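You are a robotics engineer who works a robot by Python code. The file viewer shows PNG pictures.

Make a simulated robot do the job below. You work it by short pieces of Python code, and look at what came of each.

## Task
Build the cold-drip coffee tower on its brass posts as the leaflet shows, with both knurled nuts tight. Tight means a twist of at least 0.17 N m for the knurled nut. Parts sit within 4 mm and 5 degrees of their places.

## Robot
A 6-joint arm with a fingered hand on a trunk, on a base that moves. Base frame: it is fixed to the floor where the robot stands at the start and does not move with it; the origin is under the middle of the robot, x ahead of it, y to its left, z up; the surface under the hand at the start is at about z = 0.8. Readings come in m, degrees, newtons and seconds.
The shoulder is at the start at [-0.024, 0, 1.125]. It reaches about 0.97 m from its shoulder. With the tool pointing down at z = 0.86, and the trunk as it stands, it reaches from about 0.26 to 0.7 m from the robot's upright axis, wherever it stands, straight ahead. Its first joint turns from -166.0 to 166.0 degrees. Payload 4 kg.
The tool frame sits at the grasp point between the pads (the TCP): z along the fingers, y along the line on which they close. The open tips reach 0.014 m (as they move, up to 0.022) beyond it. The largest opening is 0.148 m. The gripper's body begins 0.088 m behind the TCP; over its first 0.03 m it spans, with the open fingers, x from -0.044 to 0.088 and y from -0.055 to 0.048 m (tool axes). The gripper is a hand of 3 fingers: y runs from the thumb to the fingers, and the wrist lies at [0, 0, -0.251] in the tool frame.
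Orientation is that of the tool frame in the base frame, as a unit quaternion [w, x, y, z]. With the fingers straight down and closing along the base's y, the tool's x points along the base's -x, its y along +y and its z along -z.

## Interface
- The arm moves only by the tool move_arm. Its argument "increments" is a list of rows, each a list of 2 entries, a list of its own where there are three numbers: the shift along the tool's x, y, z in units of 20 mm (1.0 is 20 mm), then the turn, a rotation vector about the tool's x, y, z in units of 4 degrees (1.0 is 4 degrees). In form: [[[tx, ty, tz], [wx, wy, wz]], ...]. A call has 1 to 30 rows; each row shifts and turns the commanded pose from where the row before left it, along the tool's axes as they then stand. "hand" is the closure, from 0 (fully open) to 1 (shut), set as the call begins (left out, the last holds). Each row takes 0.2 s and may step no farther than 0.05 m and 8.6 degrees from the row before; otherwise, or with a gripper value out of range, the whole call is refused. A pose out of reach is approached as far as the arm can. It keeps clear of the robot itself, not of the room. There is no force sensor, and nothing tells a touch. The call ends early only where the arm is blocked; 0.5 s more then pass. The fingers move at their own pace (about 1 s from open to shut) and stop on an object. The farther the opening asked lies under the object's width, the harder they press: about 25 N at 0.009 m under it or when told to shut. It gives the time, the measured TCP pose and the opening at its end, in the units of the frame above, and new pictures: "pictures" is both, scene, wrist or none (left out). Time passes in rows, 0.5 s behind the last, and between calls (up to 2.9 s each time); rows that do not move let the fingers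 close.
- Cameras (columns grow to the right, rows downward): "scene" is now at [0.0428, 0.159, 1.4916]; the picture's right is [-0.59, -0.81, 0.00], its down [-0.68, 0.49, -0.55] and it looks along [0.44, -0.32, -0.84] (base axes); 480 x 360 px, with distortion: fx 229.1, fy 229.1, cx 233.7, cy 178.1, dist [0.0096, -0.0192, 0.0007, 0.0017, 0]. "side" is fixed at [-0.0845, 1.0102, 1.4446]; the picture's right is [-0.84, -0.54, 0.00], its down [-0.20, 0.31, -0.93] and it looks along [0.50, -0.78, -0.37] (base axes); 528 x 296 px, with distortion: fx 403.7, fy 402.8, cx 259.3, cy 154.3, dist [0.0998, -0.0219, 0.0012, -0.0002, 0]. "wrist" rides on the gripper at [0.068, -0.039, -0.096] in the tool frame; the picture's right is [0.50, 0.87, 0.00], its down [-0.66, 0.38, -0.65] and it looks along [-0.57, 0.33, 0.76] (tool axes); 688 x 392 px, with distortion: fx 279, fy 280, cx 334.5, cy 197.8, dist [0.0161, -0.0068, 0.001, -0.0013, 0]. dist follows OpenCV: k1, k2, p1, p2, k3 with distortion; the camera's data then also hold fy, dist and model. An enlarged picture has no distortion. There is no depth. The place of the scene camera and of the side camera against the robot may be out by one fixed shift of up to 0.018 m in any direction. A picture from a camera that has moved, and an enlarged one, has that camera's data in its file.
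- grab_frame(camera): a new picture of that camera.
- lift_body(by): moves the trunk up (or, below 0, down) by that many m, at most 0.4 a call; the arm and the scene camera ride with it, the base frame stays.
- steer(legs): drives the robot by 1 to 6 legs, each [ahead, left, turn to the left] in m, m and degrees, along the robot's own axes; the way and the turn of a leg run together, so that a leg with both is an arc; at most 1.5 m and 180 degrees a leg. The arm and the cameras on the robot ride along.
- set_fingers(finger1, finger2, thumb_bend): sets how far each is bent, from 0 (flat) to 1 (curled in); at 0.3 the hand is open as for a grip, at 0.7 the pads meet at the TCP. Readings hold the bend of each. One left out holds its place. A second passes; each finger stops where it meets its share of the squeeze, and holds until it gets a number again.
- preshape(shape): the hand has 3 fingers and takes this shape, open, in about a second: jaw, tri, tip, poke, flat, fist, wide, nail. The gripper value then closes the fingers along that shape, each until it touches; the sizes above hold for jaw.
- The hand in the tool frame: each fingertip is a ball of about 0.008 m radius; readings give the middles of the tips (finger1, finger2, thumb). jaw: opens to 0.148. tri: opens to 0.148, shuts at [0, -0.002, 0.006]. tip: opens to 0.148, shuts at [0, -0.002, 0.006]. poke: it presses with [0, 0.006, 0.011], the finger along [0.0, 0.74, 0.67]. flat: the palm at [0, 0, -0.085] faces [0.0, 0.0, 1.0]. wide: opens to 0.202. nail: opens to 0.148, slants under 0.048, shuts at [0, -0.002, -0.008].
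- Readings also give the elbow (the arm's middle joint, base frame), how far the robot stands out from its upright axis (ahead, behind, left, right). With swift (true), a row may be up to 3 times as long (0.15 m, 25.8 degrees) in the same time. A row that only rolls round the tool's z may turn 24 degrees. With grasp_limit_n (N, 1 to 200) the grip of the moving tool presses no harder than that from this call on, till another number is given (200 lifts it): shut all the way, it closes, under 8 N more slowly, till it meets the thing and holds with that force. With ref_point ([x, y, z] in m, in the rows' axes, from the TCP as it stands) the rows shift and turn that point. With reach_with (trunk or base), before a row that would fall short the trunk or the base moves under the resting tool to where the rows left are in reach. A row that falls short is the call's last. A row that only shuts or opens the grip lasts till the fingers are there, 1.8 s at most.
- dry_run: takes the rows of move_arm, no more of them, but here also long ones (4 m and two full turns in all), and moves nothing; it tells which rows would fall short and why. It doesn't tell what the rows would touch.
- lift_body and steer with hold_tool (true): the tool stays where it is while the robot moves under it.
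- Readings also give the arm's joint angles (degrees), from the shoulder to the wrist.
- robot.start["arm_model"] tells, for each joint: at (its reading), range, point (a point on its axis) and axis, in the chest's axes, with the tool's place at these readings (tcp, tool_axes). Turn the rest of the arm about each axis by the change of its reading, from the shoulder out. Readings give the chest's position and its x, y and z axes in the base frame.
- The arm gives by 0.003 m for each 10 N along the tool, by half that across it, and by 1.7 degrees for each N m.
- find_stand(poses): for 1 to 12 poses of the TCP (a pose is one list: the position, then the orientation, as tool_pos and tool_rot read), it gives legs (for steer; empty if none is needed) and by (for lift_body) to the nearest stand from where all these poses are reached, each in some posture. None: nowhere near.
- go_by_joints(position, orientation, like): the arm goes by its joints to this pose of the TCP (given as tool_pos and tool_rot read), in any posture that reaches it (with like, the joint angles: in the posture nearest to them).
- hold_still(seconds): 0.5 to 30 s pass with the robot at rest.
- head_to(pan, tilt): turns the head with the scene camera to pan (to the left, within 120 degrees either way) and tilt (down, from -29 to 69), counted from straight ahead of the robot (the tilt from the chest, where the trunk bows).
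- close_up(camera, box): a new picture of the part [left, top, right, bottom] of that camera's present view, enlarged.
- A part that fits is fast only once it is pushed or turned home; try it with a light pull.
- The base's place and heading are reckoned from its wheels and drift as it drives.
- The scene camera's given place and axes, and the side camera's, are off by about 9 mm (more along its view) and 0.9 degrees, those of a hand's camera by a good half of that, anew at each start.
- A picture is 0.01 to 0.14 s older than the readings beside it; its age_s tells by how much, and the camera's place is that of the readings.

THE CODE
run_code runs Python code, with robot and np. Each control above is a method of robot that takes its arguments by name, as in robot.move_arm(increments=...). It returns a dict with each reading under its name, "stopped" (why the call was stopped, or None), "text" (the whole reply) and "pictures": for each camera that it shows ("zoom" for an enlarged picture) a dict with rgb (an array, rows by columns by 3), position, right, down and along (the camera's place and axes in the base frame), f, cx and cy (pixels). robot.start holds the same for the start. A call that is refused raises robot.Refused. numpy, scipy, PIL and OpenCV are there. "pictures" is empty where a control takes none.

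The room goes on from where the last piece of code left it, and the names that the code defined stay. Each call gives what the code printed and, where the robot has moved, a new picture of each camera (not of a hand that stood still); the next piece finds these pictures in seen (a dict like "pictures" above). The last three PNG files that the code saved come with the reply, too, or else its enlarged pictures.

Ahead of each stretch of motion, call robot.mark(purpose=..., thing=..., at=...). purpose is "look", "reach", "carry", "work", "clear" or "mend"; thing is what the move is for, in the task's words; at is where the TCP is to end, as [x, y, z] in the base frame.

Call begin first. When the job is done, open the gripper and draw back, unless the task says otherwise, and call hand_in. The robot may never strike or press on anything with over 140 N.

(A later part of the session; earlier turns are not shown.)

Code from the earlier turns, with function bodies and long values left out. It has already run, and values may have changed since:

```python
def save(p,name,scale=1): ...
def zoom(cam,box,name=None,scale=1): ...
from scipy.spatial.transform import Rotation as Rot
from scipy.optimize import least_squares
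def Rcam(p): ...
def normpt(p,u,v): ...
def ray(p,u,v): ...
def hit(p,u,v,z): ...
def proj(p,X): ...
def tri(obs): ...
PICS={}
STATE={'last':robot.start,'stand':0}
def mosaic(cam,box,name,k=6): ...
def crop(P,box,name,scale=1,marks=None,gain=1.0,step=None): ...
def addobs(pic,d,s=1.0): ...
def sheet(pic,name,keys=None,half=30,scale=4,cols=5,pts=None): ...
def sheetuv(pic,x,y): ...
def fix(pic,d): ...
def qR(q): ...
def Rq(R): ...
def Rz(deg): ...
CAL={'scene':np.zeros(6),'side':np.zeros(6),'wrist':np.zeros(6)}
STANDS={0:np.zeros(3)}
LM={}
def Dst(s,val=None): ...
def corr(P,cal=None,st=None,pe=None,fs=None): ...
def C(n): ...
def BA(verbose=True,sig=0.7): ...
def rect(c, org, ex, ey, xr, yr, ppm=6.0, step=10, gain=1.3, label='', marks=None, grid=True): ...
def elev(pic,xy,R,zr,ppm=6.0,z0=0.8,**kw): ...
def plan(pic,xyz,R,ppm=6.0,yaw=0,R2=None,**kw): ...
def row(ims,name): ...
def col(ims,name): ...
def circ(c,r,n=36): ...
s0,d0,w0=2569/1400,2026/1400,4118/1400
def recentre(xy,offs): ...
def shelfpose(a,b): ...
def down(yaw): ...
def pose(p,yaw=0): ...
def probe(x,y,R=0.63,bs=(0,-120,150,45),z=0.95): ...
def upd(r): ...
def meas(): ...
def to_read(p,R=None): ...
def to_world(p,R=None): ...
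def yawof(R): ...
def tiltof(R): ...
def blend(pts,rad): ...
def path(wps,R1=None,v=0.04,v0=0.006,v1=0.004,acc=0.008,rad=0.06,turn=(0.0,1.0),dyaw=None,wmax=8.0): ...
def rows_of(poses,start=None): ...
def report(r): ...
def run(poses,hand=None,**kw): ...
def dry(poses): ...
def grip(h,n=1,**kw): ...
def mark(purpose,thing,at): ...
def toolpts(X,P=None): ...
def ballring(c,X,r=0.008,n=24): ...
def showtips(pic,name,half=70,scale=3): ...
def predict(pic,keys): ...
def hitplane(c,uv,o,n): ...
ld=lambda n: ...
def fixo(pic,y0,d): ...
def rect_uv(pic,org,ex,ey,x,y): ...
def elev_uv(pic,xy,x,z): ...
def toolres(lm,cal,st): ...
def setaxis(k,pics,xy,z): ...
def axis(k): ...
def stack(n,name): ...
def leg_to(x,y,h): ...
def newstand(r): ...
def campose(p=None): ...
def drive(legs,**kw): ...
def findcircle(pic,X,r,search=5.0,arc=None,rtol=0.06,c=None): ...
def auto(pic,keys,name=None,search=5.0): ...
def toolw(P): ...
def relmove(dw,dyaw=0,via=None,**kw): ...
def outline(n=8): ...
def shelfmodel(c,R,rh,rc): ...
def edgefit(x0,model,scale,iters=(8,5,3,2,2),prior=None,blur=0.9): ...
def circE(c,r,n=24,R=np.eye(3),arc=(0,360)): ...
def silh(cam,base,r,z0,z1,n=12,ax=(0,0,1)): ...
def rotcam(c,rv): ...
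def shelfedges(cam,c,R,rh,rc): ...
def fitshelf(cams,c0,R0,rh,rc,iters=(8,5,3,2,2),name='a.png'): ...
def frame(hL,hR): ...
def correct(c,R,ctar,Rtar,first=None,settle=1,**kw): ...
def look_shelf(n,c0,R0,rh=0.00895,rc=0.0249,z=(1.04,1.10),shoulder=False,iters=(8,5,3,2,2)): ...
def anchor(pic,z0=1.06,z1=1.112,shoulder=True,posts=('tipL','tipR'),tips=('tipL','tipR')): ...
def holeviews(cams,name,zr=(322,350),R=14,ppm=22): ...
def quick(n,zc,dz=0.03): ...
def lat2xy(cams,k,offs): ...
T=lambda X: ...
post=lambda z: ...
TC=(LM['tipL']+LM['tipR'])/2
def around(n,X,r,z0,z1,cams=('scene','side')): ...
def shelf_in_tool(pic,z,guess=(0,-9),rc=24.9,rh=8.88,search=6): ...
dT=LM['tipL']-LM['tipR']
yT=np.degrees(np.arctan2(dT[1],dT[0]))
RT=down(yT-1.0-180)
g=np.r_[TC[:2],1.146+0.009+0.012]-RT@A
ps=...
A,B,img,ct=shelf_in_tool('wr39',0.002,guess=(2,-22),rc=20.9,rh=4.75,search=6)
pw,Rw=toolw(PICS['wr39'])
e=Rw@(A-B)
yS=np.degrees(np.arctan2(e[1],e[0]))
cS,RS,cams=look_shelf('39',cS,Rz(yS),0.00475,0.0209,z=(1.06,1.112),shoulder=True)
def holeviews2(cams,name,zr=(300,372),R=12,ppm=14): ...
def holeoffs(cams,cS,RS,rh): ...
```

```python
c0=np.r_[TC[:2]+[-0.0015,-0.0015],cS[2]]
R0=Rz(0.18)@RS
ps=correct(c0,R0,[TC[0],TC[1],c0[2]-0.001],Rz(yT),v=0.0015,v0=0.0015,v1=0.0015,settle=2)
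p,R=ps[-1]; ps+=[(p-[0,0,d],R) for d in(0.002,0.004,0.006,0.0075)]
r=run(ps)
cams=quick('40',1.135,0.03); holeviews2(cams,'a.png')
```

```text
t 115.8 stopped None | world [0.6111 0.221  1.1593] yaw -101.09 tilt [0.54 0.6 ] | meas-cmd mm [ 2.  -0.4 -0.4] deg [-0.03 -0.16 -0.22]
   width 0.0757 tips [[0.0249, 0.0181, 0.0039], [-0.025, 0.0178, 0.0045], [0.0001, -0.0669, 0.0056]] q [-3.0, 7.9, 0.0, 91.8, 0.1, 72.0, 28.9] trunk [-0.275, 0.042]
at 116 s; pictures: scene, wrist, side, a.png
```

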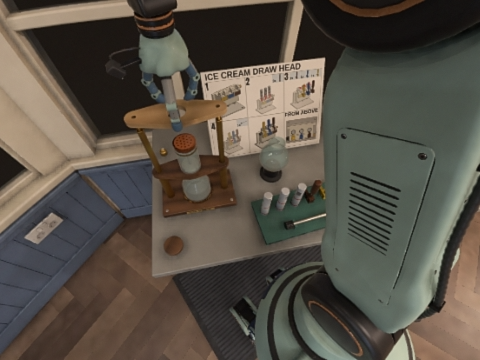

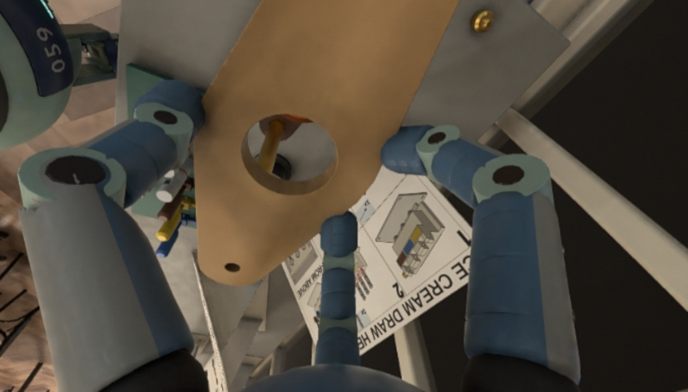

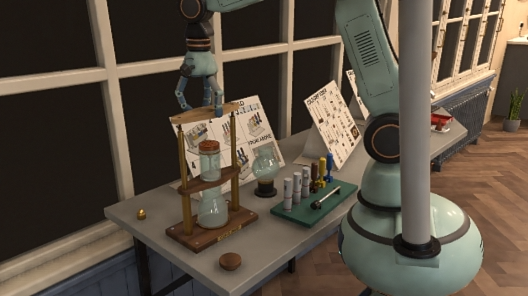

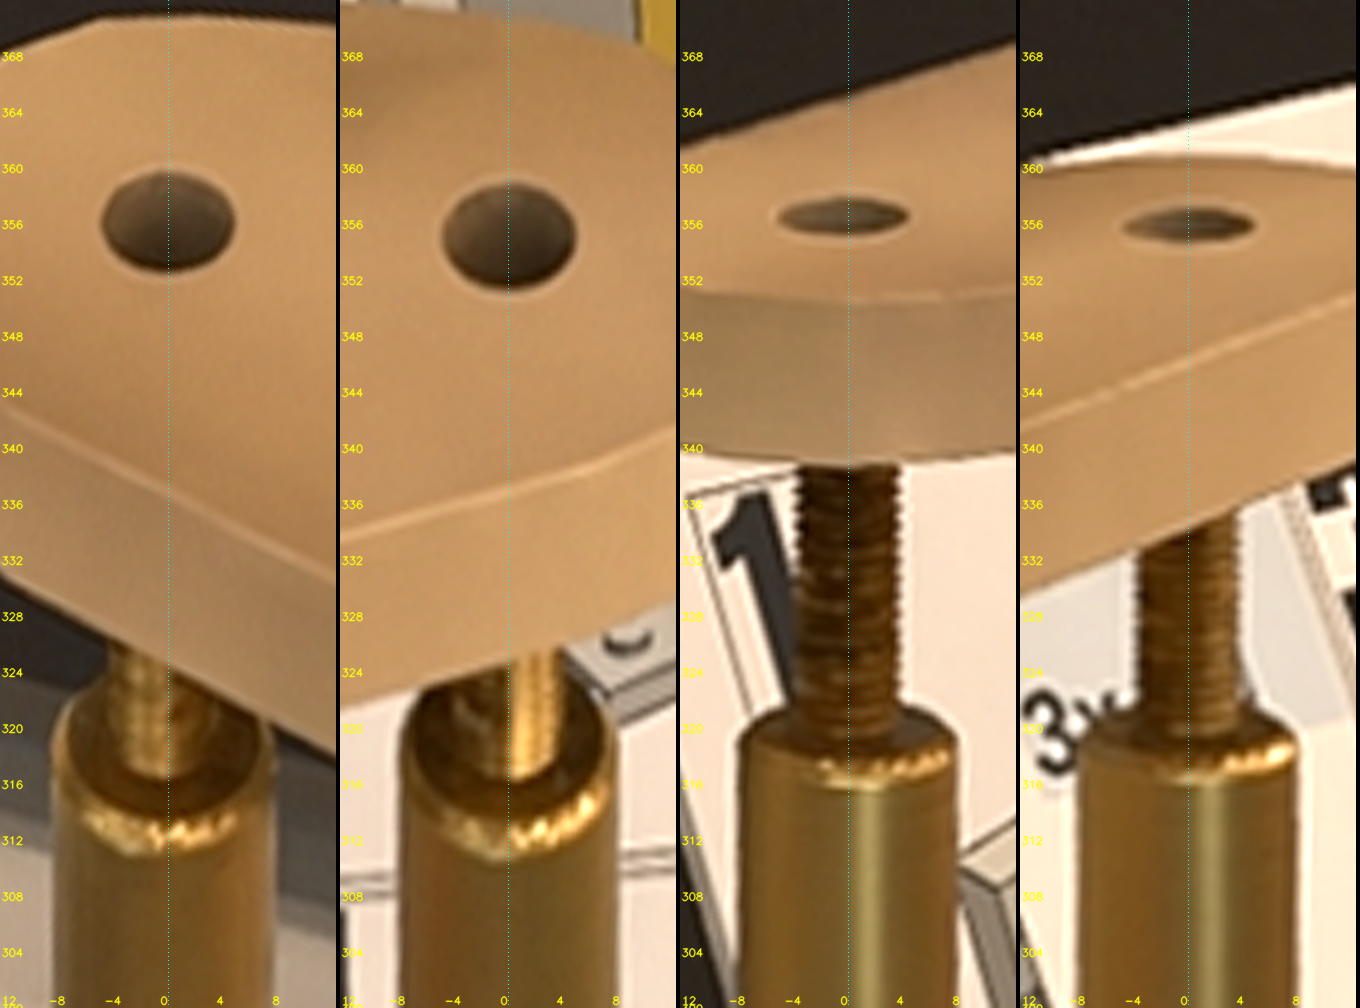

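```python
r=run(relmove([0,0,-0.0248],v=0.005,v0=0.002,v1=0.0015,acc=0.001))
cams=quick('41',1.135,0.03); holeviews2(cams,'a.png',zr=(296,352),R=12,ppm=14)
```

```text
t 117.6 stopped None | world [0.6087 0.2223 1.1346] yaw -100.93 tilt [0.54 0.6 ] | meas-cmd mm [-0.4  0.9 -0.3] deg [-0.03 -0.16 -0.05]
   width 0.0757 tips [[0.0249, 0.0181, 0.0039], [-0.0252, 0.0176, 0.0043], [0.0001, -0.0669, 0.0056]] q [-3.1, 8.8, 0.0, 94.7, 0.1, 68.3, 29.0] trunk [-0.275, 0.042]
at 118 s; pictures: scene, wrist, side, a.png
```

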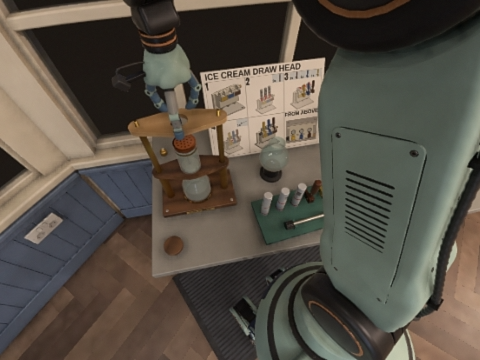

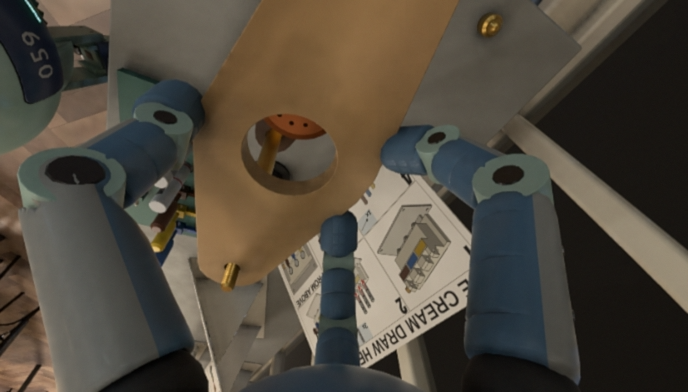

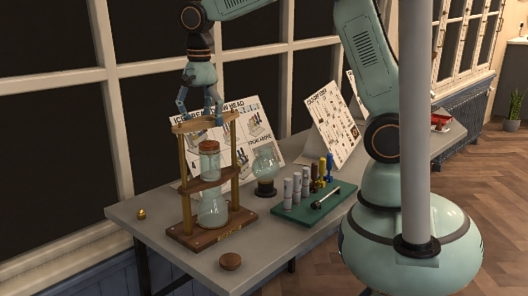

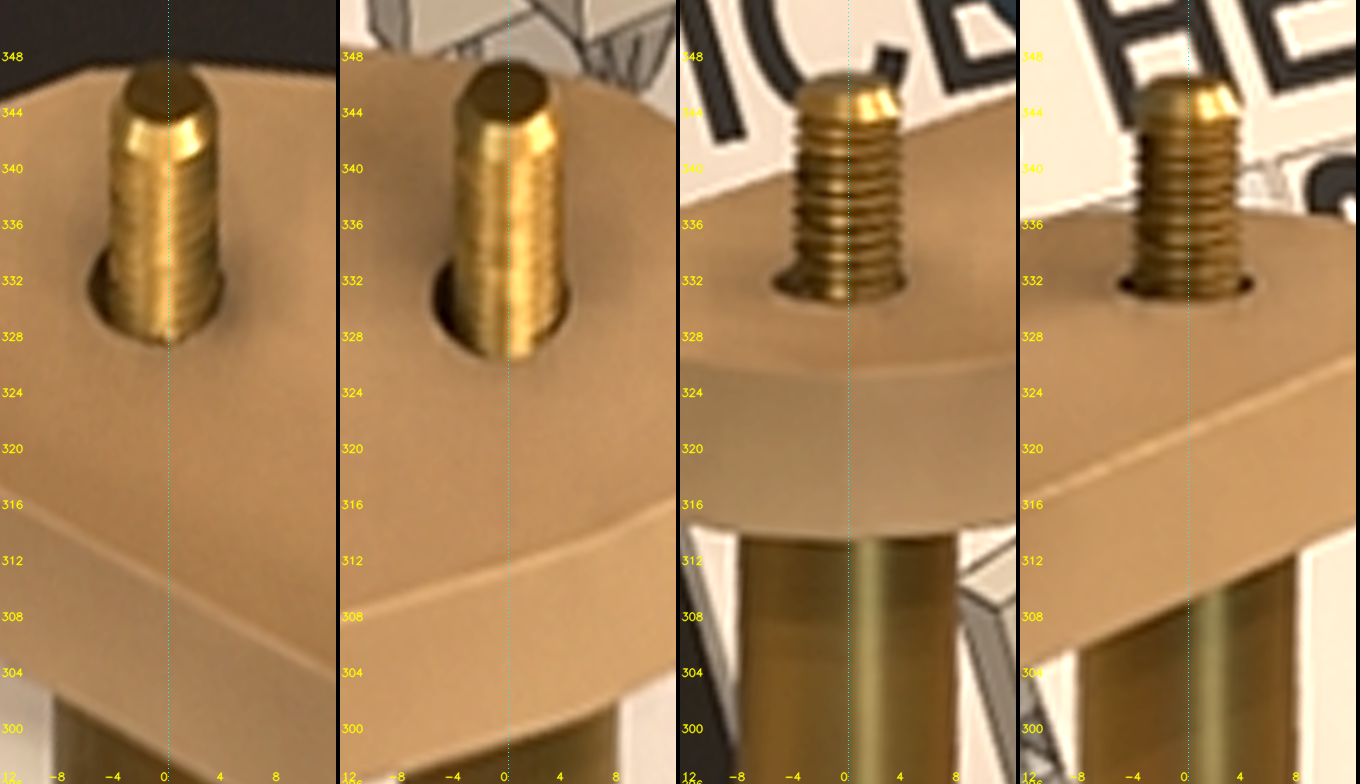

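```python
mark('clear','light shelf',[0.58,0.2,1.2])
r=grip(0.07)
cams=quick('42',1.135,0.02); holeviews2(cams,'a.png',zr=(306,352),R=12,ppm=12)
mosaic('side',[325,150,500,296],'sd42b',k=3)
Rs,ts=Dst(STATE['stand']); x,y,h=r['robot x, y, heading']; ax0=Rs@np.array([x,y,0])+ts; print(ax0,h)
n_t=np.array([np.cos(np.radians(-9.9)),np.sin(np.radians(-9.9)),0])
cc=ax0-0.09*Rz(h)[:,0]
row([elev('sd42b',cc,240,(620,1080),2.2,z0=0,step=20,grid=False)],'b.png')
mosaic('scene',[215,0,400,120],'sc42w',k=3); mosaic('side',[150,0,400,130],'sd42w',k=3)
col([crop(PICS[k],[0,0,PICS[k]['rgb'].shape[1],PICS[k]['rgb'].shape[0]],None,1.5,step=100,gain=1.5) for k in('sc42w','sd42w')],'c.png')
```

```text
t 119.1 stopped None | world [0.6083 0.2242 1.1342] yaw -101.00 tilt [0.47 0.69] | meas-cmd mm [-0.8  2.8 -0.7] deg [ 0.06 -0.09 -0.13]
   width 0.1377 tips [[0.0661, 0.0384, 0.0059], [-0.0672, 0.0389, 0.0057], [-0.0004, -0.0767, 0.005]] q [-3.1, 8.7, 0.0, 94.8, 0.1, 68.3, 29.0] trunk [-0.275, 0.042]
[0.1751 0.0802 0.    ] 14.8
at 119 s; pictures: scene, wrist, side, a.png, b.png, c.png
```

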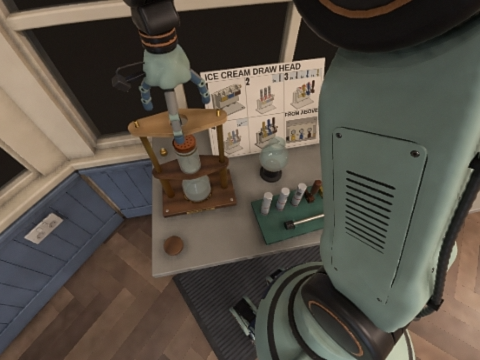

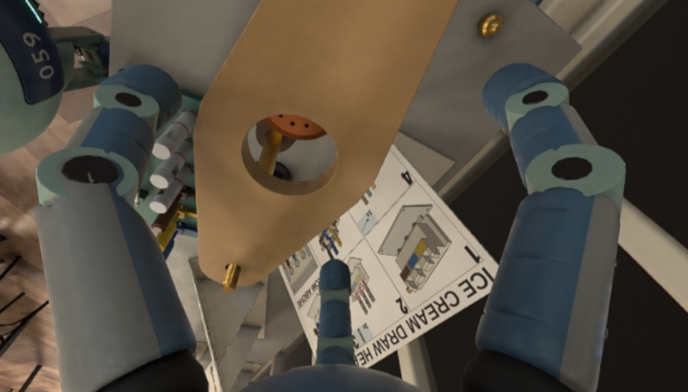

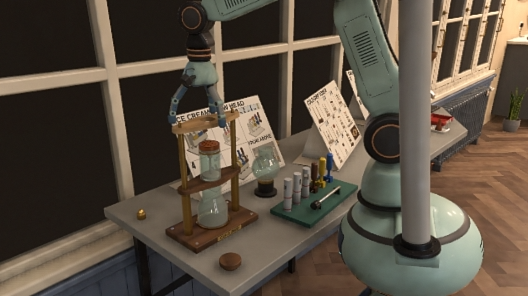

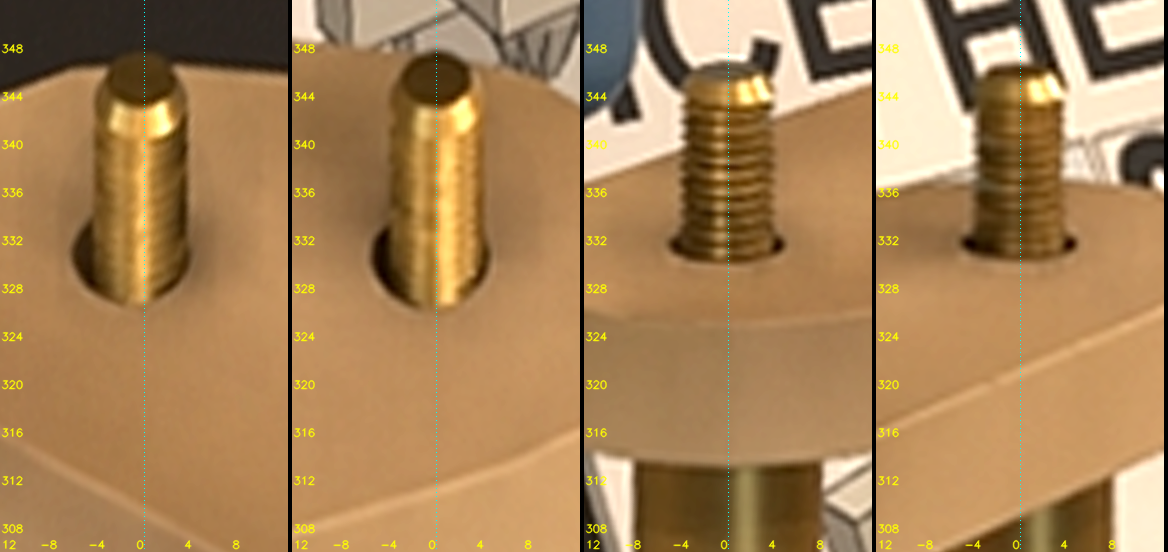

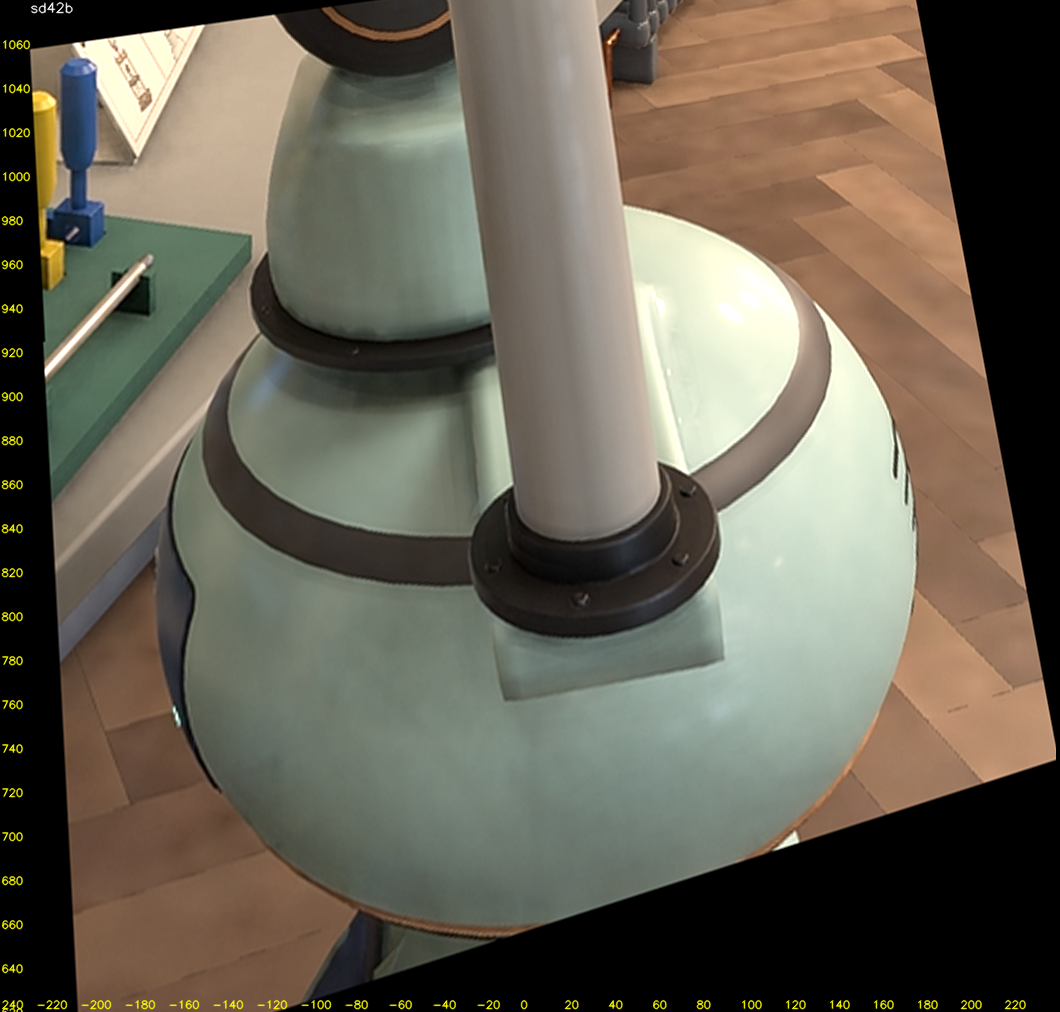

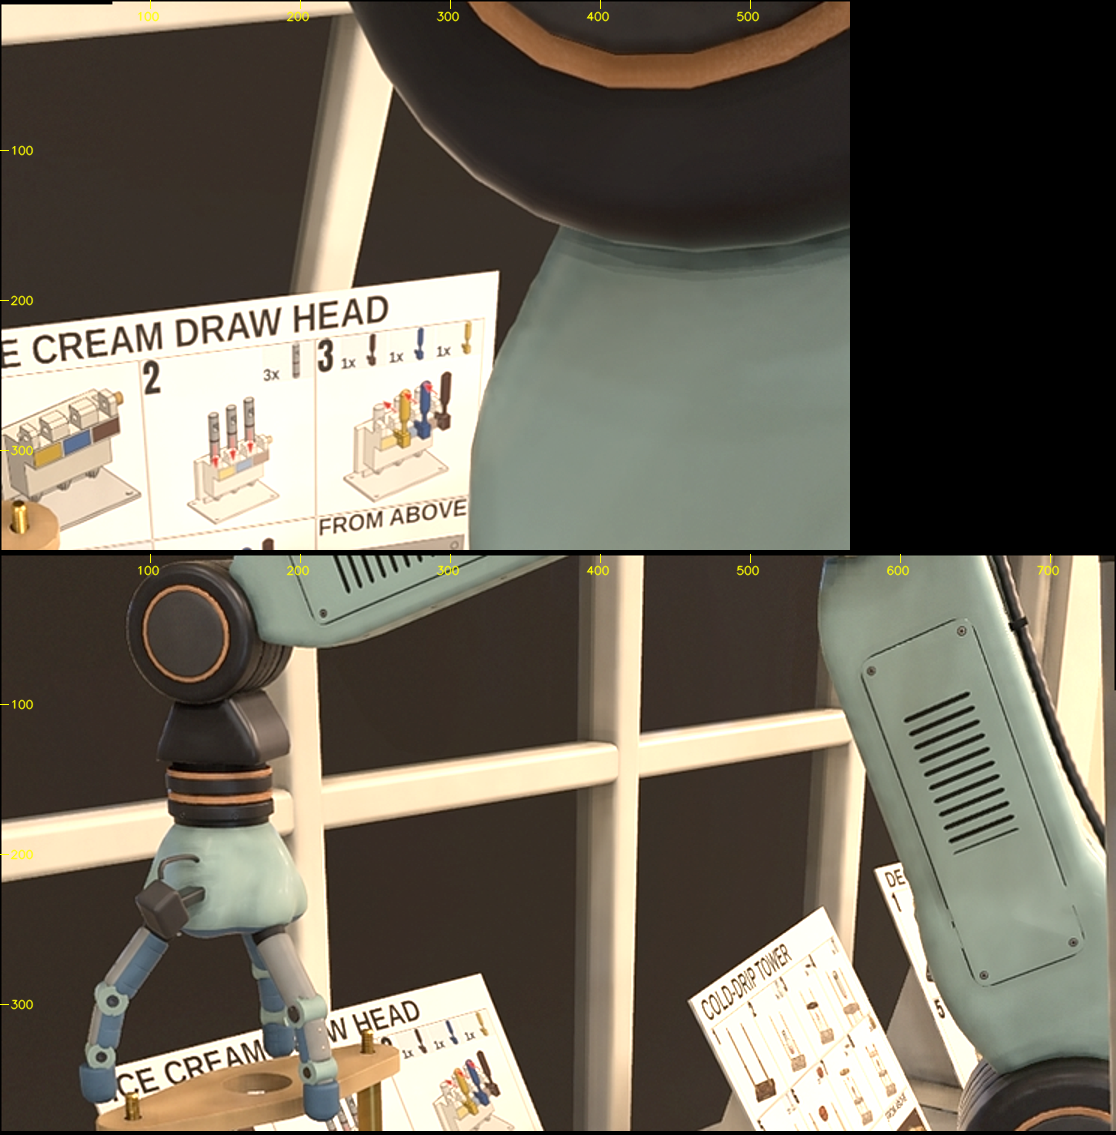

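```python
def vline(o1,o2):
    A=[];b=[]
    for c,u,v in(o1,o2):
        d=ray(c,u,v); n=np.array([d[1],-d[0]]); A.append(n); b.append(n@c['position'][:2])
    return np.linalg.solve(A,b)
for u in(325,640):
    X=vline((C('sc42w'),352/1.5,286/1.5),(C('sd42w'),u/1.5,(900-555)/1.5)); print(X,X@n_t[:2])
e1=hit(C('sc0'),313*s0,882*s0,0.8); e2=hit(C('sc0'),1390*s0,395*s0,0.8); e3=hit(C('sc0'),780*s0,268*s0,0.8); print(e1,e2,e1@n_t,e2@n_t,e3@n_t,LM['nut2']@n_t)
AM=robot.start['arm_model']; PT=np.array(AM['point']); AX=np.array(AM['axis']); Q0=np.array(AM['at'])
def fk(q):
    T=np.eye(4); out=[]
    for i in range(7):
        if np.linalg.norm(AX[i])>0:
            R=Rot.from_rotvec(AX[i]/np.linalg.norm(AX[i])*np.radians(q[i]-Q0[i])).as_matrix(); M=np.eye(4); M[:3,:3]=R; M[:3,3]=PT[i]-R@PT[i]; T=T@M
        out.append(T[:3,:3]@PT[i]+T[:3,3])
    return np.array(out),T[:3,:3]@np.array(AM['tcp'])+T[:3,3],T[:3,:3]@np.array(AM['tool_axes']).T
def ik(stand,p,R,q0=None):
    x,y,h=stand; Rc=Rz(h)@np.array([[0.9912,0,-0.1323],[0,1,0],[0.1323,0,0.9912]]).T; o=np.array([x,y,0])+Rz(h)@[-0.0535,0.001,1.129]
    b=np.degrees(np.arctan2(p[1]-y,p[0]-x)); q0=np.array([-(b-h),35,0,80,0,60,(b-yawof(R)-89.5+180)%360-180]) if q0 is None else q0
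    def f(q):
        J,t,Rt=fk(q); return np.r_[(Rc@t+o-p)*100,Rot.from_matrix(Rc@Rt@R.T).as_rotvec()*10,q[2]]
    s=least_squares(f,q0); J,t,Rt=fk(s.x); return s.x,J@Rc.T+o,np.linalg.norm(s.fun[:3])/100
def segd(a,b,P):
    t=np.clip((P-a)@(b-a)/((b-a)@(b-a)),0,1); return np.linalg.norm(P-(a+t[:,None]*(b-a)),axis=1)
ex=Rz(yT)[:,0]; ey=Rz(yT)[:,1]
OB={'topshelf':np.vstack([np.r_[TC[:2],1.1317]+outline(12)@Rz(yT).T,circ([*LM['tipL'][:2],1.1317],0.02),circ([*LM['tipR'][:2],1.1317],0.02)]),
    'nutsOn':np.vstack([circ([*LM[k][:2],z],r) for k in('tipL','tipR') for z,r in((1.147,0.0135),(1.162,0.004))]),
    'cdleaf':np.vstack([np.linspace(LM['cdTL'],[0.636,-0.736,1.063],40),np.linspace(LM['cdTL'],[0.433,-0.348,0.8],30)]),
    'iceleaf':np.vstack([np.linspace(LM['iceTL'],LM['iceTR'],40),np.linspace(LM['iceBR'],LM['iceTR'],30),np.linspace([0.708,0.127,0.8],LM['iceTL'],30)])}
def clear(stand,p,yaw):
    R=down(yaw); q,J,e=ik(stand,np.array(p),R); out={}
    for k,P in OB.items():
        out[k]=(round(min(segd(J[5],J[4],P).min()-0.043,segd(J[4],J[3],P).min()-0.055)*1e3),round((segd(np.array(p),J[5],P).min()-0.06)*1e3),round((segd(p+R@[0.05,-0.03,-0.11],p+R@[0.08,-0.046,-0.11],P).min()-0.016)*1e3))
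    print(stand,np.round(p,3),'edge gap',round((0.305-np.array(stand[:2])@n_t[:2])*1e3-78),'q',q.round(0),'err',round(e*1e3,1),{k:v for k,v in out.items() if min(v)<150})
clear((0.175,0.08,15.1),[0.811,0.2143,0.8915],-40)
for st in[(0.21,0.18,0),(0.225,0.24,0),(0.245,0.36,-10)]:
    clear(st,[*LM['nut1'][:2],0.817],-10); clear(st,[0.435,0.345,0.818],-10)
for st in[(0.125,-0.33,-10),(0.135,-0.3,-10),(0.14,-0.25,-15)]:
    clear(st,[*LM['nut2'][:2],0.817],-40); clear(st,[0.74,-0.445,1.10],-40)
```

```text
[ 0.9378 -0.2929] 0.9741715343210392
[0.4104 0.0816] 0.3903096074498839
[0.3817 0.4221 0.8   ] [ 0.1555 -0.8653  0.8   ] 0.3034973957844817 0.3020002362249105 0.8843236428695685 0.8440086761282583
(0.175, 0.08, 15.1) [0.811 0.214 0.892] edge gap 68 q [  3.  55.   0.  55.   0.  63. -38.] err 0.0 {'topshelf': (56, 125, 144), 'nutsOn': (40, 158, 180), 'iceleaf': (95, 41, 107)}
(0.21, 0.18, 0) [0.807 0.302 0.817] edge gap 51 q [-11.  54.  -0.  70.  -2.  49. -68.] err 0.0 {'topshelf': (32, 134, 210), 'nutsOn': (28, 147, 231), 'iceleaf': (154, 127, 143)}
(0.21, 0.18, 0) [0.435 0.345 0.818] edge gap 51 q [-33.  28.  -0. 143. -57.   5.   9.] err 0.0 {'topshelf': (101, 99, 261), 'nutsOn': (113, 115, 287)}
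(0.225, 0.24, 0) [0.807 0.302 0.817] edge gap 47 q [ -6.  51.  -0.  77.  -1.  44. -74.] err 0.0 {'topshelf': (43, 134, 210), 'nutsOn': (32, 147, 231), 'iceleaf': (154, 127, 143)}
(0.225, 0.24, 0) [0.435 0.345 0.818] edge gap 47 q [-24.  27.   0. 150.  41.  -5. -98.] err 0.0 {'topshelf': (98, 99, 261), 'nutsOn': (107, 115, 287)}
(0.245, 0.36, -10) [0.807 0.302 0.817] edge gap 48 q [ -4.  48.   0.  83.  -1.  41. -86.] err 0.0 {'topshelf': (54, 134, 210), 'nutsOn': (39, 147, 231), 'iceleaf': (155, 127, 143)}
(0.245, 0.36, -10) [0.435 0.345 0.818] edge gap 48 q [ -4.  26.  -0. 157.   3. -10. -89.] err 0.0 {'topshelf': (90, 99, 261), 'nutsOn': (97, 115, 287)}
(0.125, -0.33, -10) [ 0.778 -0.454  0.817] edge gap 47 q [  1.  65.  -0.  47.   0.  61. -61.] err 0.0 {'cdleaf': (52, 120, 149), 'iceleaf': (103, 87, 130)}
(0.125, -0.33, -10) [ 0.74  -0.445  1.1  ] edge gap 47 q [  1.  40.  -0.  49.   0.  84. -61.] err 0.0 {'cdleaf': (258, 88, 140), 'iceleaf': (277, 88, 200)}
(0.135, -0.3, -10) [ 0.778 -0.454  0.817] edge gap 42 q [  3.  64.  -0.  49.   1.  60. -64.] err 0.0 {'cdleaf': (56, 120, 149), 'iceleaf': (102, 87, 130)}
(0.135, -0.3, -10) [ 0.74  -0.445  1.1  ] edge gap 42 q [  4.  39.   0.  50.   0.  83. -64.] err 0.0 {'cdleaf': (260, 88, 140), 'iceleaf': (277, 88, 200)}
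(0.14, -0.25, -15) [ 0.778 -0.454  0.817] edge gap 46 q [  3.  66.  -0.  44.   0.  62. -68.] err 0.0 {'cdleaf': (51, 120, 149), 'iceleaf': (99, 87, 130)}
(0.14, -0.25, -15) [ 0.74  -0.445  1.1  ] edge gap 46 q [  3.  41.   0.  46.   0.  85. -68.] err 0.0 {'cdleaf': (256, 88, 140), 'iceleaf': (277, 88, 200)}
at 119 s; pictures: none, as the robot has not moved
```

```python
pw,Rw=to_world(*STATE['cmd'])
r=run(path([pw+[0,0,0.03],pw+[0.01,-0.012,0.07]],down(-95),v=0.025,v0=0.006,v1=0.008,rad=0.015,turn=(0.5,1)))
mark('reach','knurled nut',[*LM['nut2'][:2],0.817])
lg=leg_to(0.136,-0.27,-13); print(lg)
r=drive([lg])
```

```text
t 120.5 stopped None | world [0.6174 0.2098 1.205 ] yaw -95.07 tilt [ 0.24 -0.09] | meas-cmd mm [-1.7  0.5  0.1] deg [-0.09 -0.24 -0.07]
   width 0.1366 tips [[0.0661, 0.0384, 0.0059], [-0.0672, 0.0389, 0.0057], [0.0001, -0.0758, 0.0064]] q [-1.5, 8.0, 0.0, 84.0, -0.3, 80.1, 21.5] trunk [-0.275, 0.042]
[-0.04603854460703867, -0.35292374545654404, -28.15584283456886]
None 124.2 [0.1265, -0.2664, -13.8] [0.077, -0.2513, 1.1291] [[0.9631, -0.2342, -0.1322], [0.2363, 0.9717, -0.0005], [0.1286, -0.0308, 0.9912]] [0.5812, -0.3618, 1.2039] [ 0.5796 -0.3631  1.2038] [0.534, 0.278, 0.353, 0.26]
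at 124 s; pictures: scene, wrist, side
```

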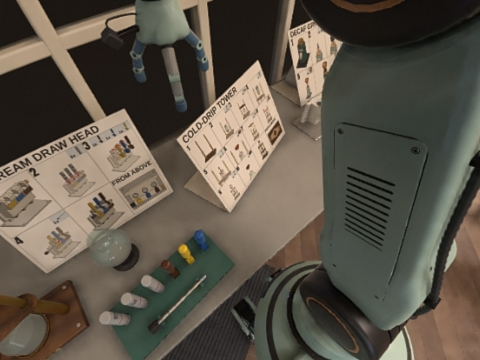

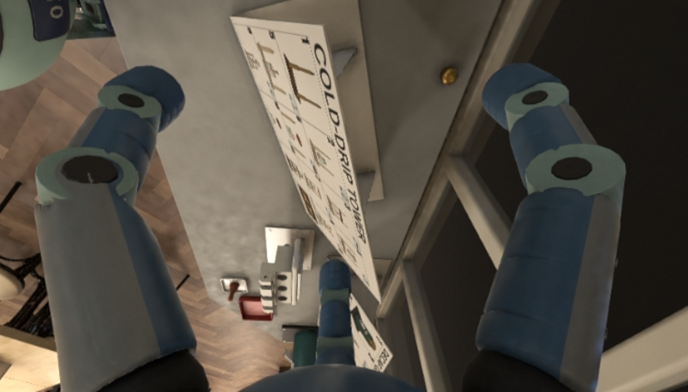

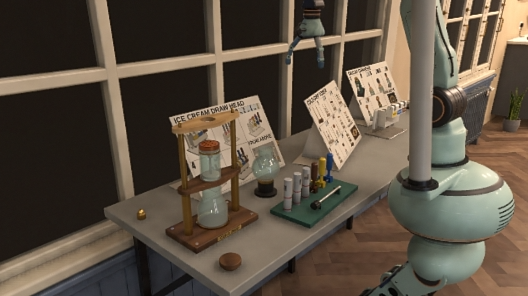

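```python
mosaic('scene',[50,120,240,345],'sc43'); mosaic('wrist',[300,0,480,110],'wr43')
col([auto('sc43',['SFR','SBR','p1','p2','p3'],search=12)],'a.png')
predict('sc43',['iceBR','cdfoot','ib']); predict('wr43',['nut2','cdTL'])
sheet('sc43','s1.png',keys=['iceBR','cdfoot','ib'],half=40,scale=3,cols=3); sheet('wr43','s2.png',half=80,scale=1.5,cols=3); stack(2,'b.png')
```

```text
sc43 SFR [-1.    2.57] 4.32 2.91
sc43 SBR [-0.7  3.4] 4.43 3.01
sc43 p1 [-0.47  1.62] 11.81 1.95
sc43 p2 [0.07 1.72] 11.94 2.34
sc43 p3 [0.72 1.58] 11.98 2.4
at 124 s; pictures: a.png, b.png
```

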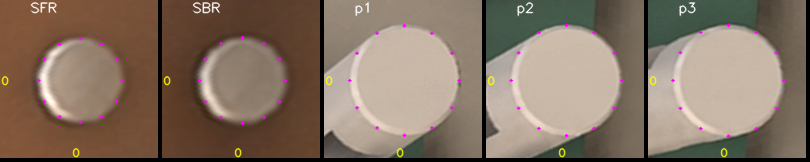

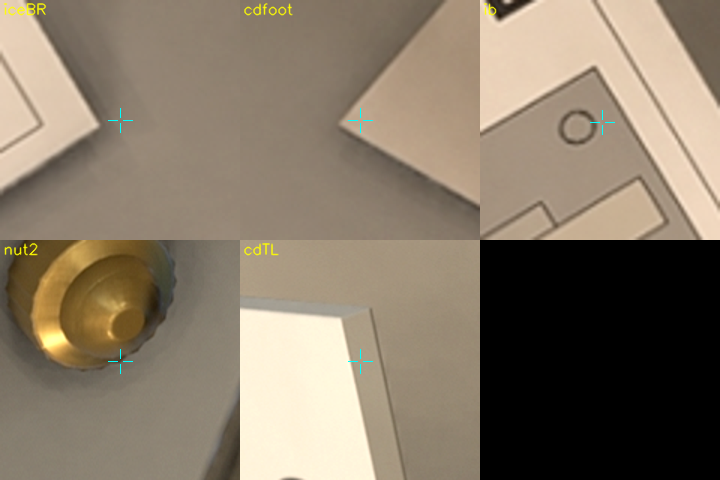

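```python
fixo('sc43',0,dict(iceBR=(99,126),cdfoot=(340,124),ib=(577,127))); fixo('wr43',240,dict(nut2=(126,326),cdTL=(342,318)))
old={k:v.copy() for k,v in LM.items()}
s=BA(verbose=False); print(STANDS[3][:2]*1e3,np.degrees(STANDS[3][2]),CAL)
for k in ['tipL','tipR','nut1','nut2']: print(k,LM[k],((LM[k]-old[k])*1e3).round(1))
def standw():
    Rs,ts=Dst(STATE['stand']); x,y,h=STATE['last']['robot x, y, heading']; a=Rs@np.array([x,y,0])+ts
    return (round(a[0],3),round(a[1],3),round(h+np.degrees(STANDS[STATE['stand']][2]),1))
n2=LM['nut2'][:2].copy()
clear(standw(),[*n2,0.816],-45)
ps=path([[0.735,-0.44,1.15],[*n2,0.97],[*n2,0.86]],down(-45),v=0.038,v0=0.008,rad=[0.08,0.05],turn=(0,0.7),v1=0.004)
print([(np.round(to_world(q)[0],3).tolist()) for q,_ in ps])
for q,Q in ps[3:12:2]: w,W=to_world(q,Q); clear(standw(),w,yawof(W))
dry(ps+[(to_read([*n2,0.816])[0],ps[-1][1])])
```

```text
[0.2071 2.088 ] -0.12632095134724308 {'scene': array([ 0.0058, -0.0085,  0.0053, -0.0022,  0.0047,  0.0027]), 'side': array([-0.0011, -0.0046,  0.0057,  0.0031,  0.0057, -0.012 ]), 'wrist': array([ 0.0001,  0.002 ,  0.006 ,  0.0006,  0.0025, -0.0058])}
tipL [0.6021 0.3155 1.1458] [-0.6  0.5 -0. ]
tipR [0.5703 0.1381 1.1458] [-0.5  0.4 -0. ]
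nut1 [0.8064 0.3028 0.8297] [-0.4  0.7  0.3]
nut2 [ 0.7762 -0.4521  0.8299] [-1.3  1.9  1.2]
(np.float64(0.127), np.float64(-0.264), np.float64(-13.9)) [ 0.776 -0.452  0.816] edge gap 57 q [  2.  68.  -0.  40.   0.  64. -61.] err 0.0 {'cdleaf': (43, 119, 151), 'iceleaf': (98, 85, 120)}
[[0.589, -0.367, 1.2], [0.605, -0.375, 1.195], [0.628, -0.386, 1.187], [0.654, -0.399, 1.178], [0.677, -0.411, 1.169], [0.698, -0.421, 1.158], [0.716, -0.43, 1.143], [0.732, -0.437, 1.124], [0.744, -0.442, 1.101], [0.752, -0.445, 1.074], [0.76, -0.447, 1.042], [0.768, -0.45, 1.006], [0.773, -0.451, 0.97], [0.776, -0.452, 0.935], [0.776, -0.452, 0.905], [0.776, -0.452, 0.882], [0.776, -0.452, 0.867], [0.776, -0.452, 0.86]]
(np.float64(0.127), np.float64(-0.264), np.float64(-13.9)) [ 0.654 -0.399  1.178] edge gap 57 q [ 1. 22. -0. 67.  0. 83.  2.] err 0.0 {'cdleaf': (327, 71, 214), 'iceleaf': (352, 131, 249)}
(np.float64(0.127), np.float64(-0.264), np.float64(-13.9)) [ 0.698 -0.421  1.158] edge gap 57 q [  2.  32.   0.  53.   0.  87. -15.] err 0.0 {'cdleaf': (307, 81, 200), 'iceleaf': (328, 108, 223)}
(np.float64(0.127), np.float64(-0.264), np.float64(-13.9)) [ 0.732 -0.437  1.124] edge gap 57 q [  2.  41.   0.  42.   0.  89. -31.] err 0.0 {'cdleaf': (268, 89, 172), 'iceleaf': (296, 90, 194)}
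(np.float64(0.127), np.float64(-0.264), np.float64(-13.9)) [ 0.752 -0.445  1.074] edge gap 57 q [  2.  47.  -0.  39.   0.  86. -46.] err 0.0 {'cdleaf': (227, 96, 130), 'iceleaf': (253, 81, 163)}
(np.float64(0.127), np.float64(-0.264), np.float64(-13.9)) [ 0.768 -0.45   1.006] edge gap 57 q [  2.  53.   0.  40.   0.  80. -60.] err 0.0 {'cdleaf': (178, 110, 85), 'iceleaf': (197, 83, 137)}
19 rows: every row is in reach
at 124 s; pictures: scene, wrist, side
```

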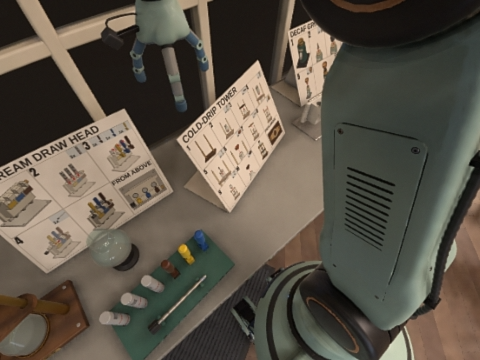

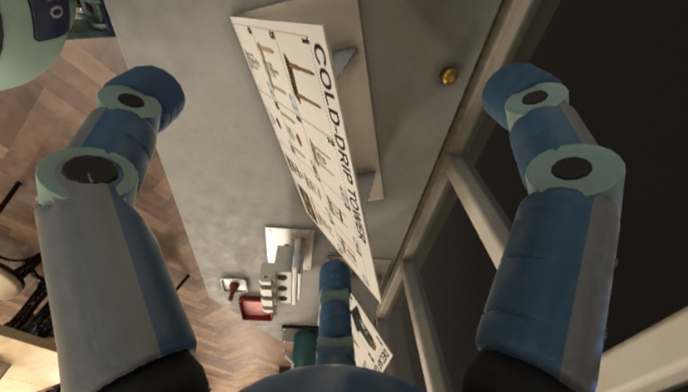

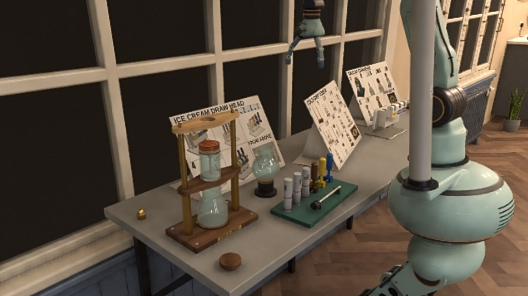

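```python
r=run(ps,hand=0.665)
def toolcam(pic):
    P=PICS[pic]; pw,Rw=toolw(P); c=C(pic); ct=dict(c)
    ct.update(position=Rw.T@(c['position']-pw),right=Rw.T@c['right'],down=Rw.T@c['down'],along=Rw.T@c['along']); return ct
mosaic('wrist',[280,40,395,165],'wr44')
pw,Rw=toolw(PICS['wr44']); print(pw)
def nutmarks(xy,zb): return [circ([*xy,zb],0.0133),circ([*xy,zb+0.0153],0.0133),circ([*xy,zb+0.0298],0.0028,12)]
row([plan('wr44',[*n2,0.8153],22,14,marks=nutmarks(n2,0.80),step=5,grid=False)],'a.png')
```

```text
t 128.2 stopped None | world [ 0.775  -0.4545  0.8605] yaw -45.05 tilt [-0.13 -0.32] | meas-cmd mm [-1.2 -2.5  0.5] deg [-0.32  0.13 -0.05]
   width 0.0495 tips [[0.028, 0.0156, 0.006], [-0.0285, 0.0159, 0.0058], [0.0002, -0.0319, 0.0057]] q [2.6, 62.7, 0.0, 43.4, 0.1, 66.2, -61.5] trunk [-0.275, 0.042]
[ 0.7753 -0.4569  0.8601]
at 128 s; pictures: scene, wrist, side, a.png
```

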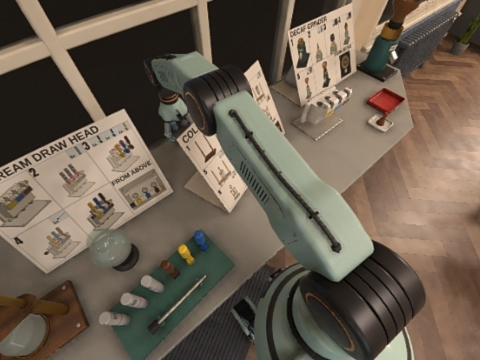

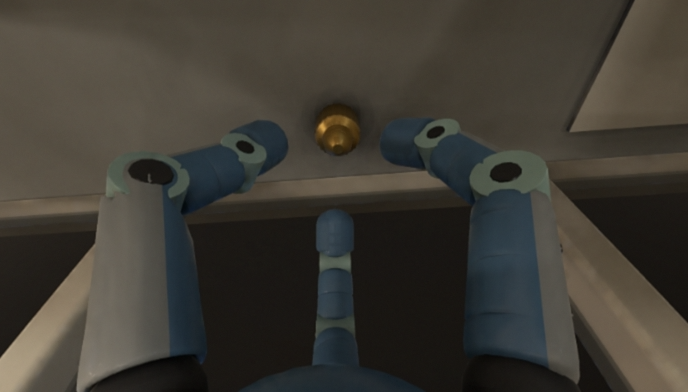

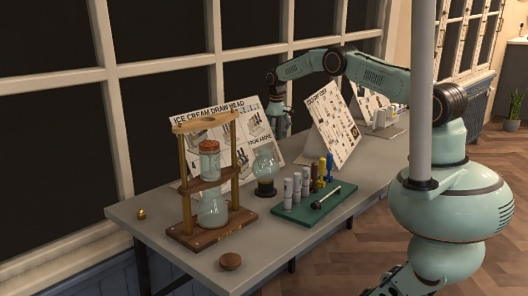

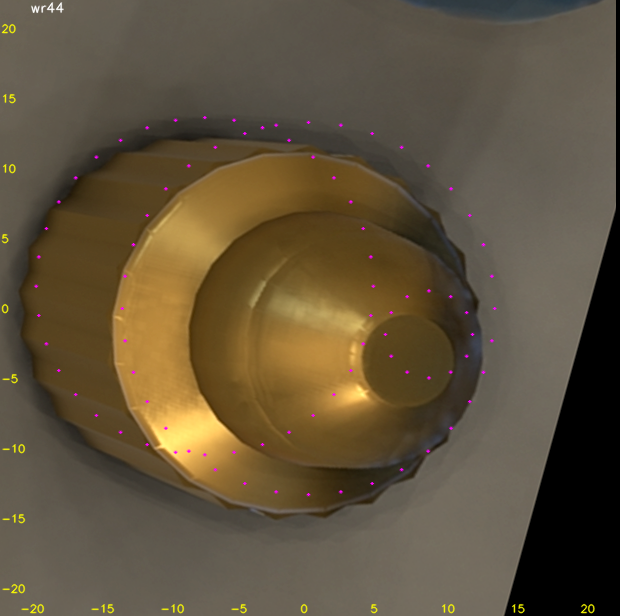

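```python
r=run(relmove([0.0,0.0028,-0.0425],v=0.012,v0=0.005,v1=0.002,acc=0.004),pictures='wrist'); save(r['pictures']['wrist'],'b.png'); print(to_world(*campose(r['pictures']['wrist']))[0])
r=grip(1.0,grasp_limit_n=15)
mosaic('wrist',[280,115,395,230],'wr45'); ct=toolcam('wr45')
def nut_in_tool(pic,z=0.002):
    ct=toolcam(pic); T,rt,_=findcircle(pic,[0,0,z-0.0145],2.85,4,c=ct)
    return ct,T,rt
ct,T,rt=nut_in_tool('wr45'); print(T*1e3,rt)
row([rect(ct,[0,0,0.002],[1,0,0],[0,1,0],(-22,22),(-22,22),14,step=5,grid=False,marks=[circ([0,0,0.002],0.013),circ([0,0,0.0173],0.0133),circ(T,rt*1e-3,12)])],'a.png')
```

```text
t 129.8 stopped None | world [ 0.7778 -0.4504  0.8174] yaw -45.05 tilt [-0.13 -0.32] | meas-cmd mm [ 1.6 -1.2 -0.1] deg [-0.32  0.13 -0.05]
   width 0.0495 tips [[0.028, 0.0156, 0.006], [-0.0285, 0.0159, 0.0058], [0.0002, -0.0319, 0.0057]] q [2.2, 67.1, 0.0, 41.6, 0.1, 63.7, -61.0] trunk [-0.275, 0.042]
[ 0.7781 -0.4518  0.8184]
t 131.5 stopped None | world [ 0.7776 -0.4504  0.8172] yaw -45.05 tilt [-0.13 -0.32] | meas-cmd mm [ 1.4 -1.2 -0.3] deg [-0.32  0.13 -0.05]
   width 0.0216 tips [[0.0122, 0.009, 0.0063], [-0.0169, 0.0108, 0.0047], [0.0003, -0.0192, 0.0065]] q [2.2, 67.1, 0.0, 41.6, 0.1, 63.7, -61.0] trunk [-0.275, 0.042]
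[  0.459   -1.2896 -12.5   ] 2.9119005062263303
at 131 s; pictures: scene, wrist, side, b.png, a.png
```

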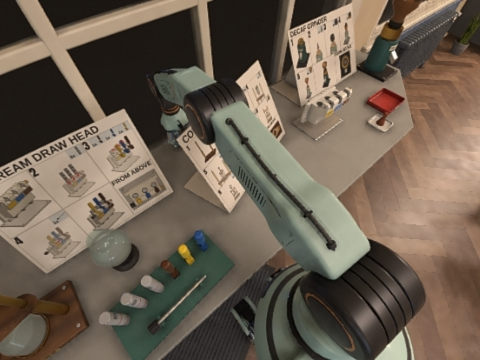

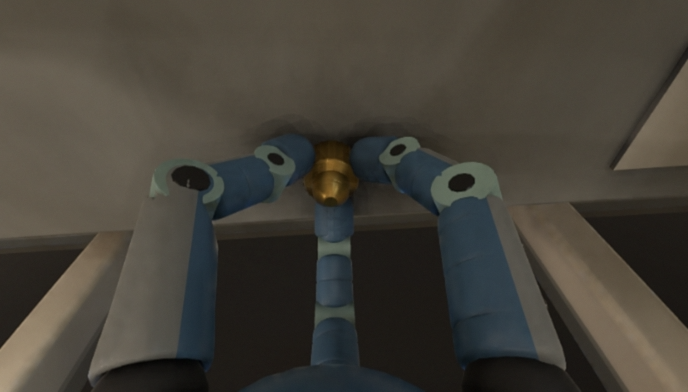

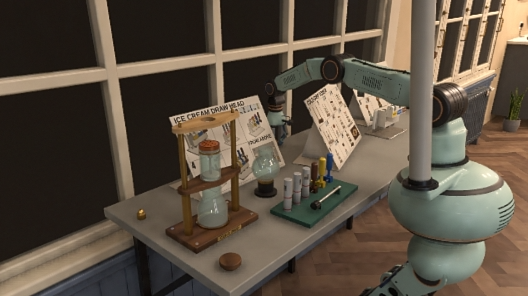

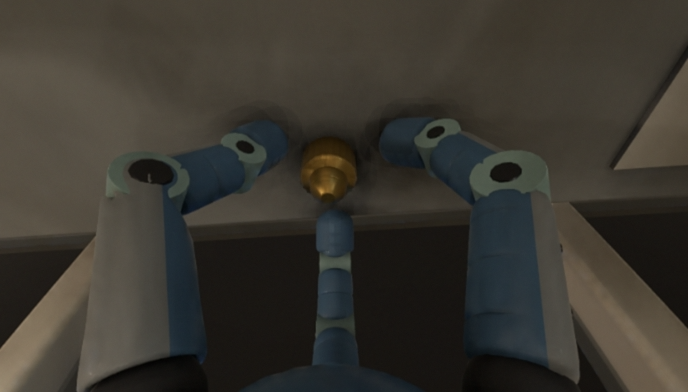

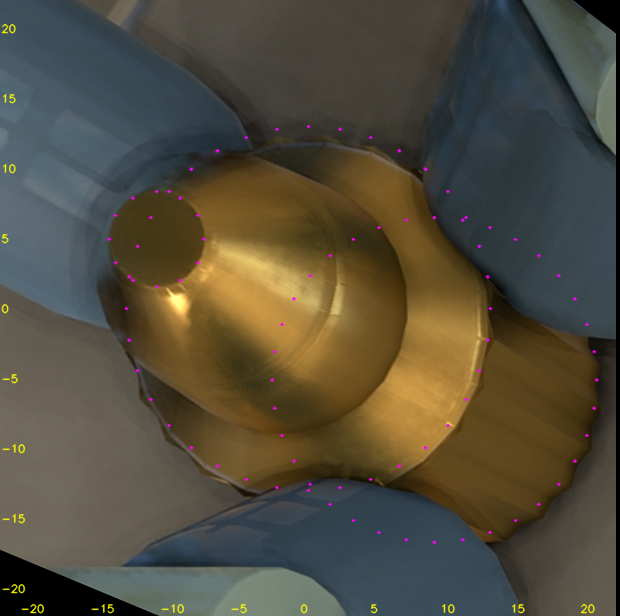

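```python
S4=(0.205,0.155,8)
mark('carry','knurled nut',[*LM['tipR'][:2],1.165])
st=standw(); rel=Rz(-S4[2])@np.r_[LM['tipR'][:2]-S4[:2],0]; w=np.r_[st[:2],0]+Rz(st[2])@rel; w[2]=1.205; print(w)
pw=to_world(STATE['cmd'][0])[0]
ps=path([[pw[0],pw[1],0.97],[0.725,-0.44,1.16],[0.6,-0.43,1.205],w],down(42),v=0.04,v0=0.005,acc=0.007,rad=[0.05,0.06,0.05],turn=(0.3,1.0),v1=0.008)
print([(np.round(to_world(q)[0],3).tolist()) for q,_ in ps]); dry(ps)
for q,Q in ps[6:16:3]: w_,W=to_world(q,Q); clear(st,w_,yawof(W))
```

```text
[ 0.4596 -0.417   1.205 ]
[[0.776, -0.449, 0.826], [0.776, -0.449, 0.84], [0.776, -0.449, 0.862], [0.776, -0.449, 0.89], [0.776, -0.449, 0.925], [0.774, -0.449, 0.964], [0.767, -0.448, 1.002], [0.757, -0.446, 1.04], [0.747, -0.444, 1.077], [0.737, -0.442, 1.113], [0.721, -0.44, 1.143], [0.699, -0.438, 1.165], [0.671, -0.436, 1.179], [0.642, -0.433, 1.19], [0.612, -0.431, 1.198], [0.579, -0.428, 1.204], [0.544, -0.425, 1.205], [0.513, -0.422, 1.205], [0.488, -0.42, 1.205], [0.471, -0.418, 1.205], [0.46, -0.417, 1.205]]
21 rows: every row is in reach
(np.float64(0.127), np.float64(-0.265), np.float64(-13.9)) [ 0.767 -0.448  1.002] edge gap 56 q [  2.  52.  -0.  41.   0.  79. -61.] err 0.0 {'cdleaf': (176, 110, 82), 'iceleaf': (192, 81, 135)}
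(np.float64(0.127), np.float64(-0.265), np.float64(-13.9)) [ 0.737 -0.442  1.113] edge gap 56 q [  2.  43.   0.  41.   0.  89. -81.] err 0.0 {'cdleaf': (257, 89, 151), 'iceleaf': (288, 90, 218)}
(np.float64(0.127), np.float64(-0.265), np.float64(-13.9)) [ 0.671 -0.436  1.179] edge gap 56 q [   4.   28.   -0.   57.    0.   87. -106.] err 0.0 {'cdleaf': (326, 79, 209), 'iceleaf': (358, 142, 300)}
(np.float64(0.127), np.float64(-0.265), np.float64(-13.9)) [ 0.579 -0.428  1.204] edge gap 56 q [   6.   11.    0.   80.    1.   82. -132.] err 0.0 {'cdleaf': (347, 80, 240)}
at 131 s; pictures: scene, wrist, side
```

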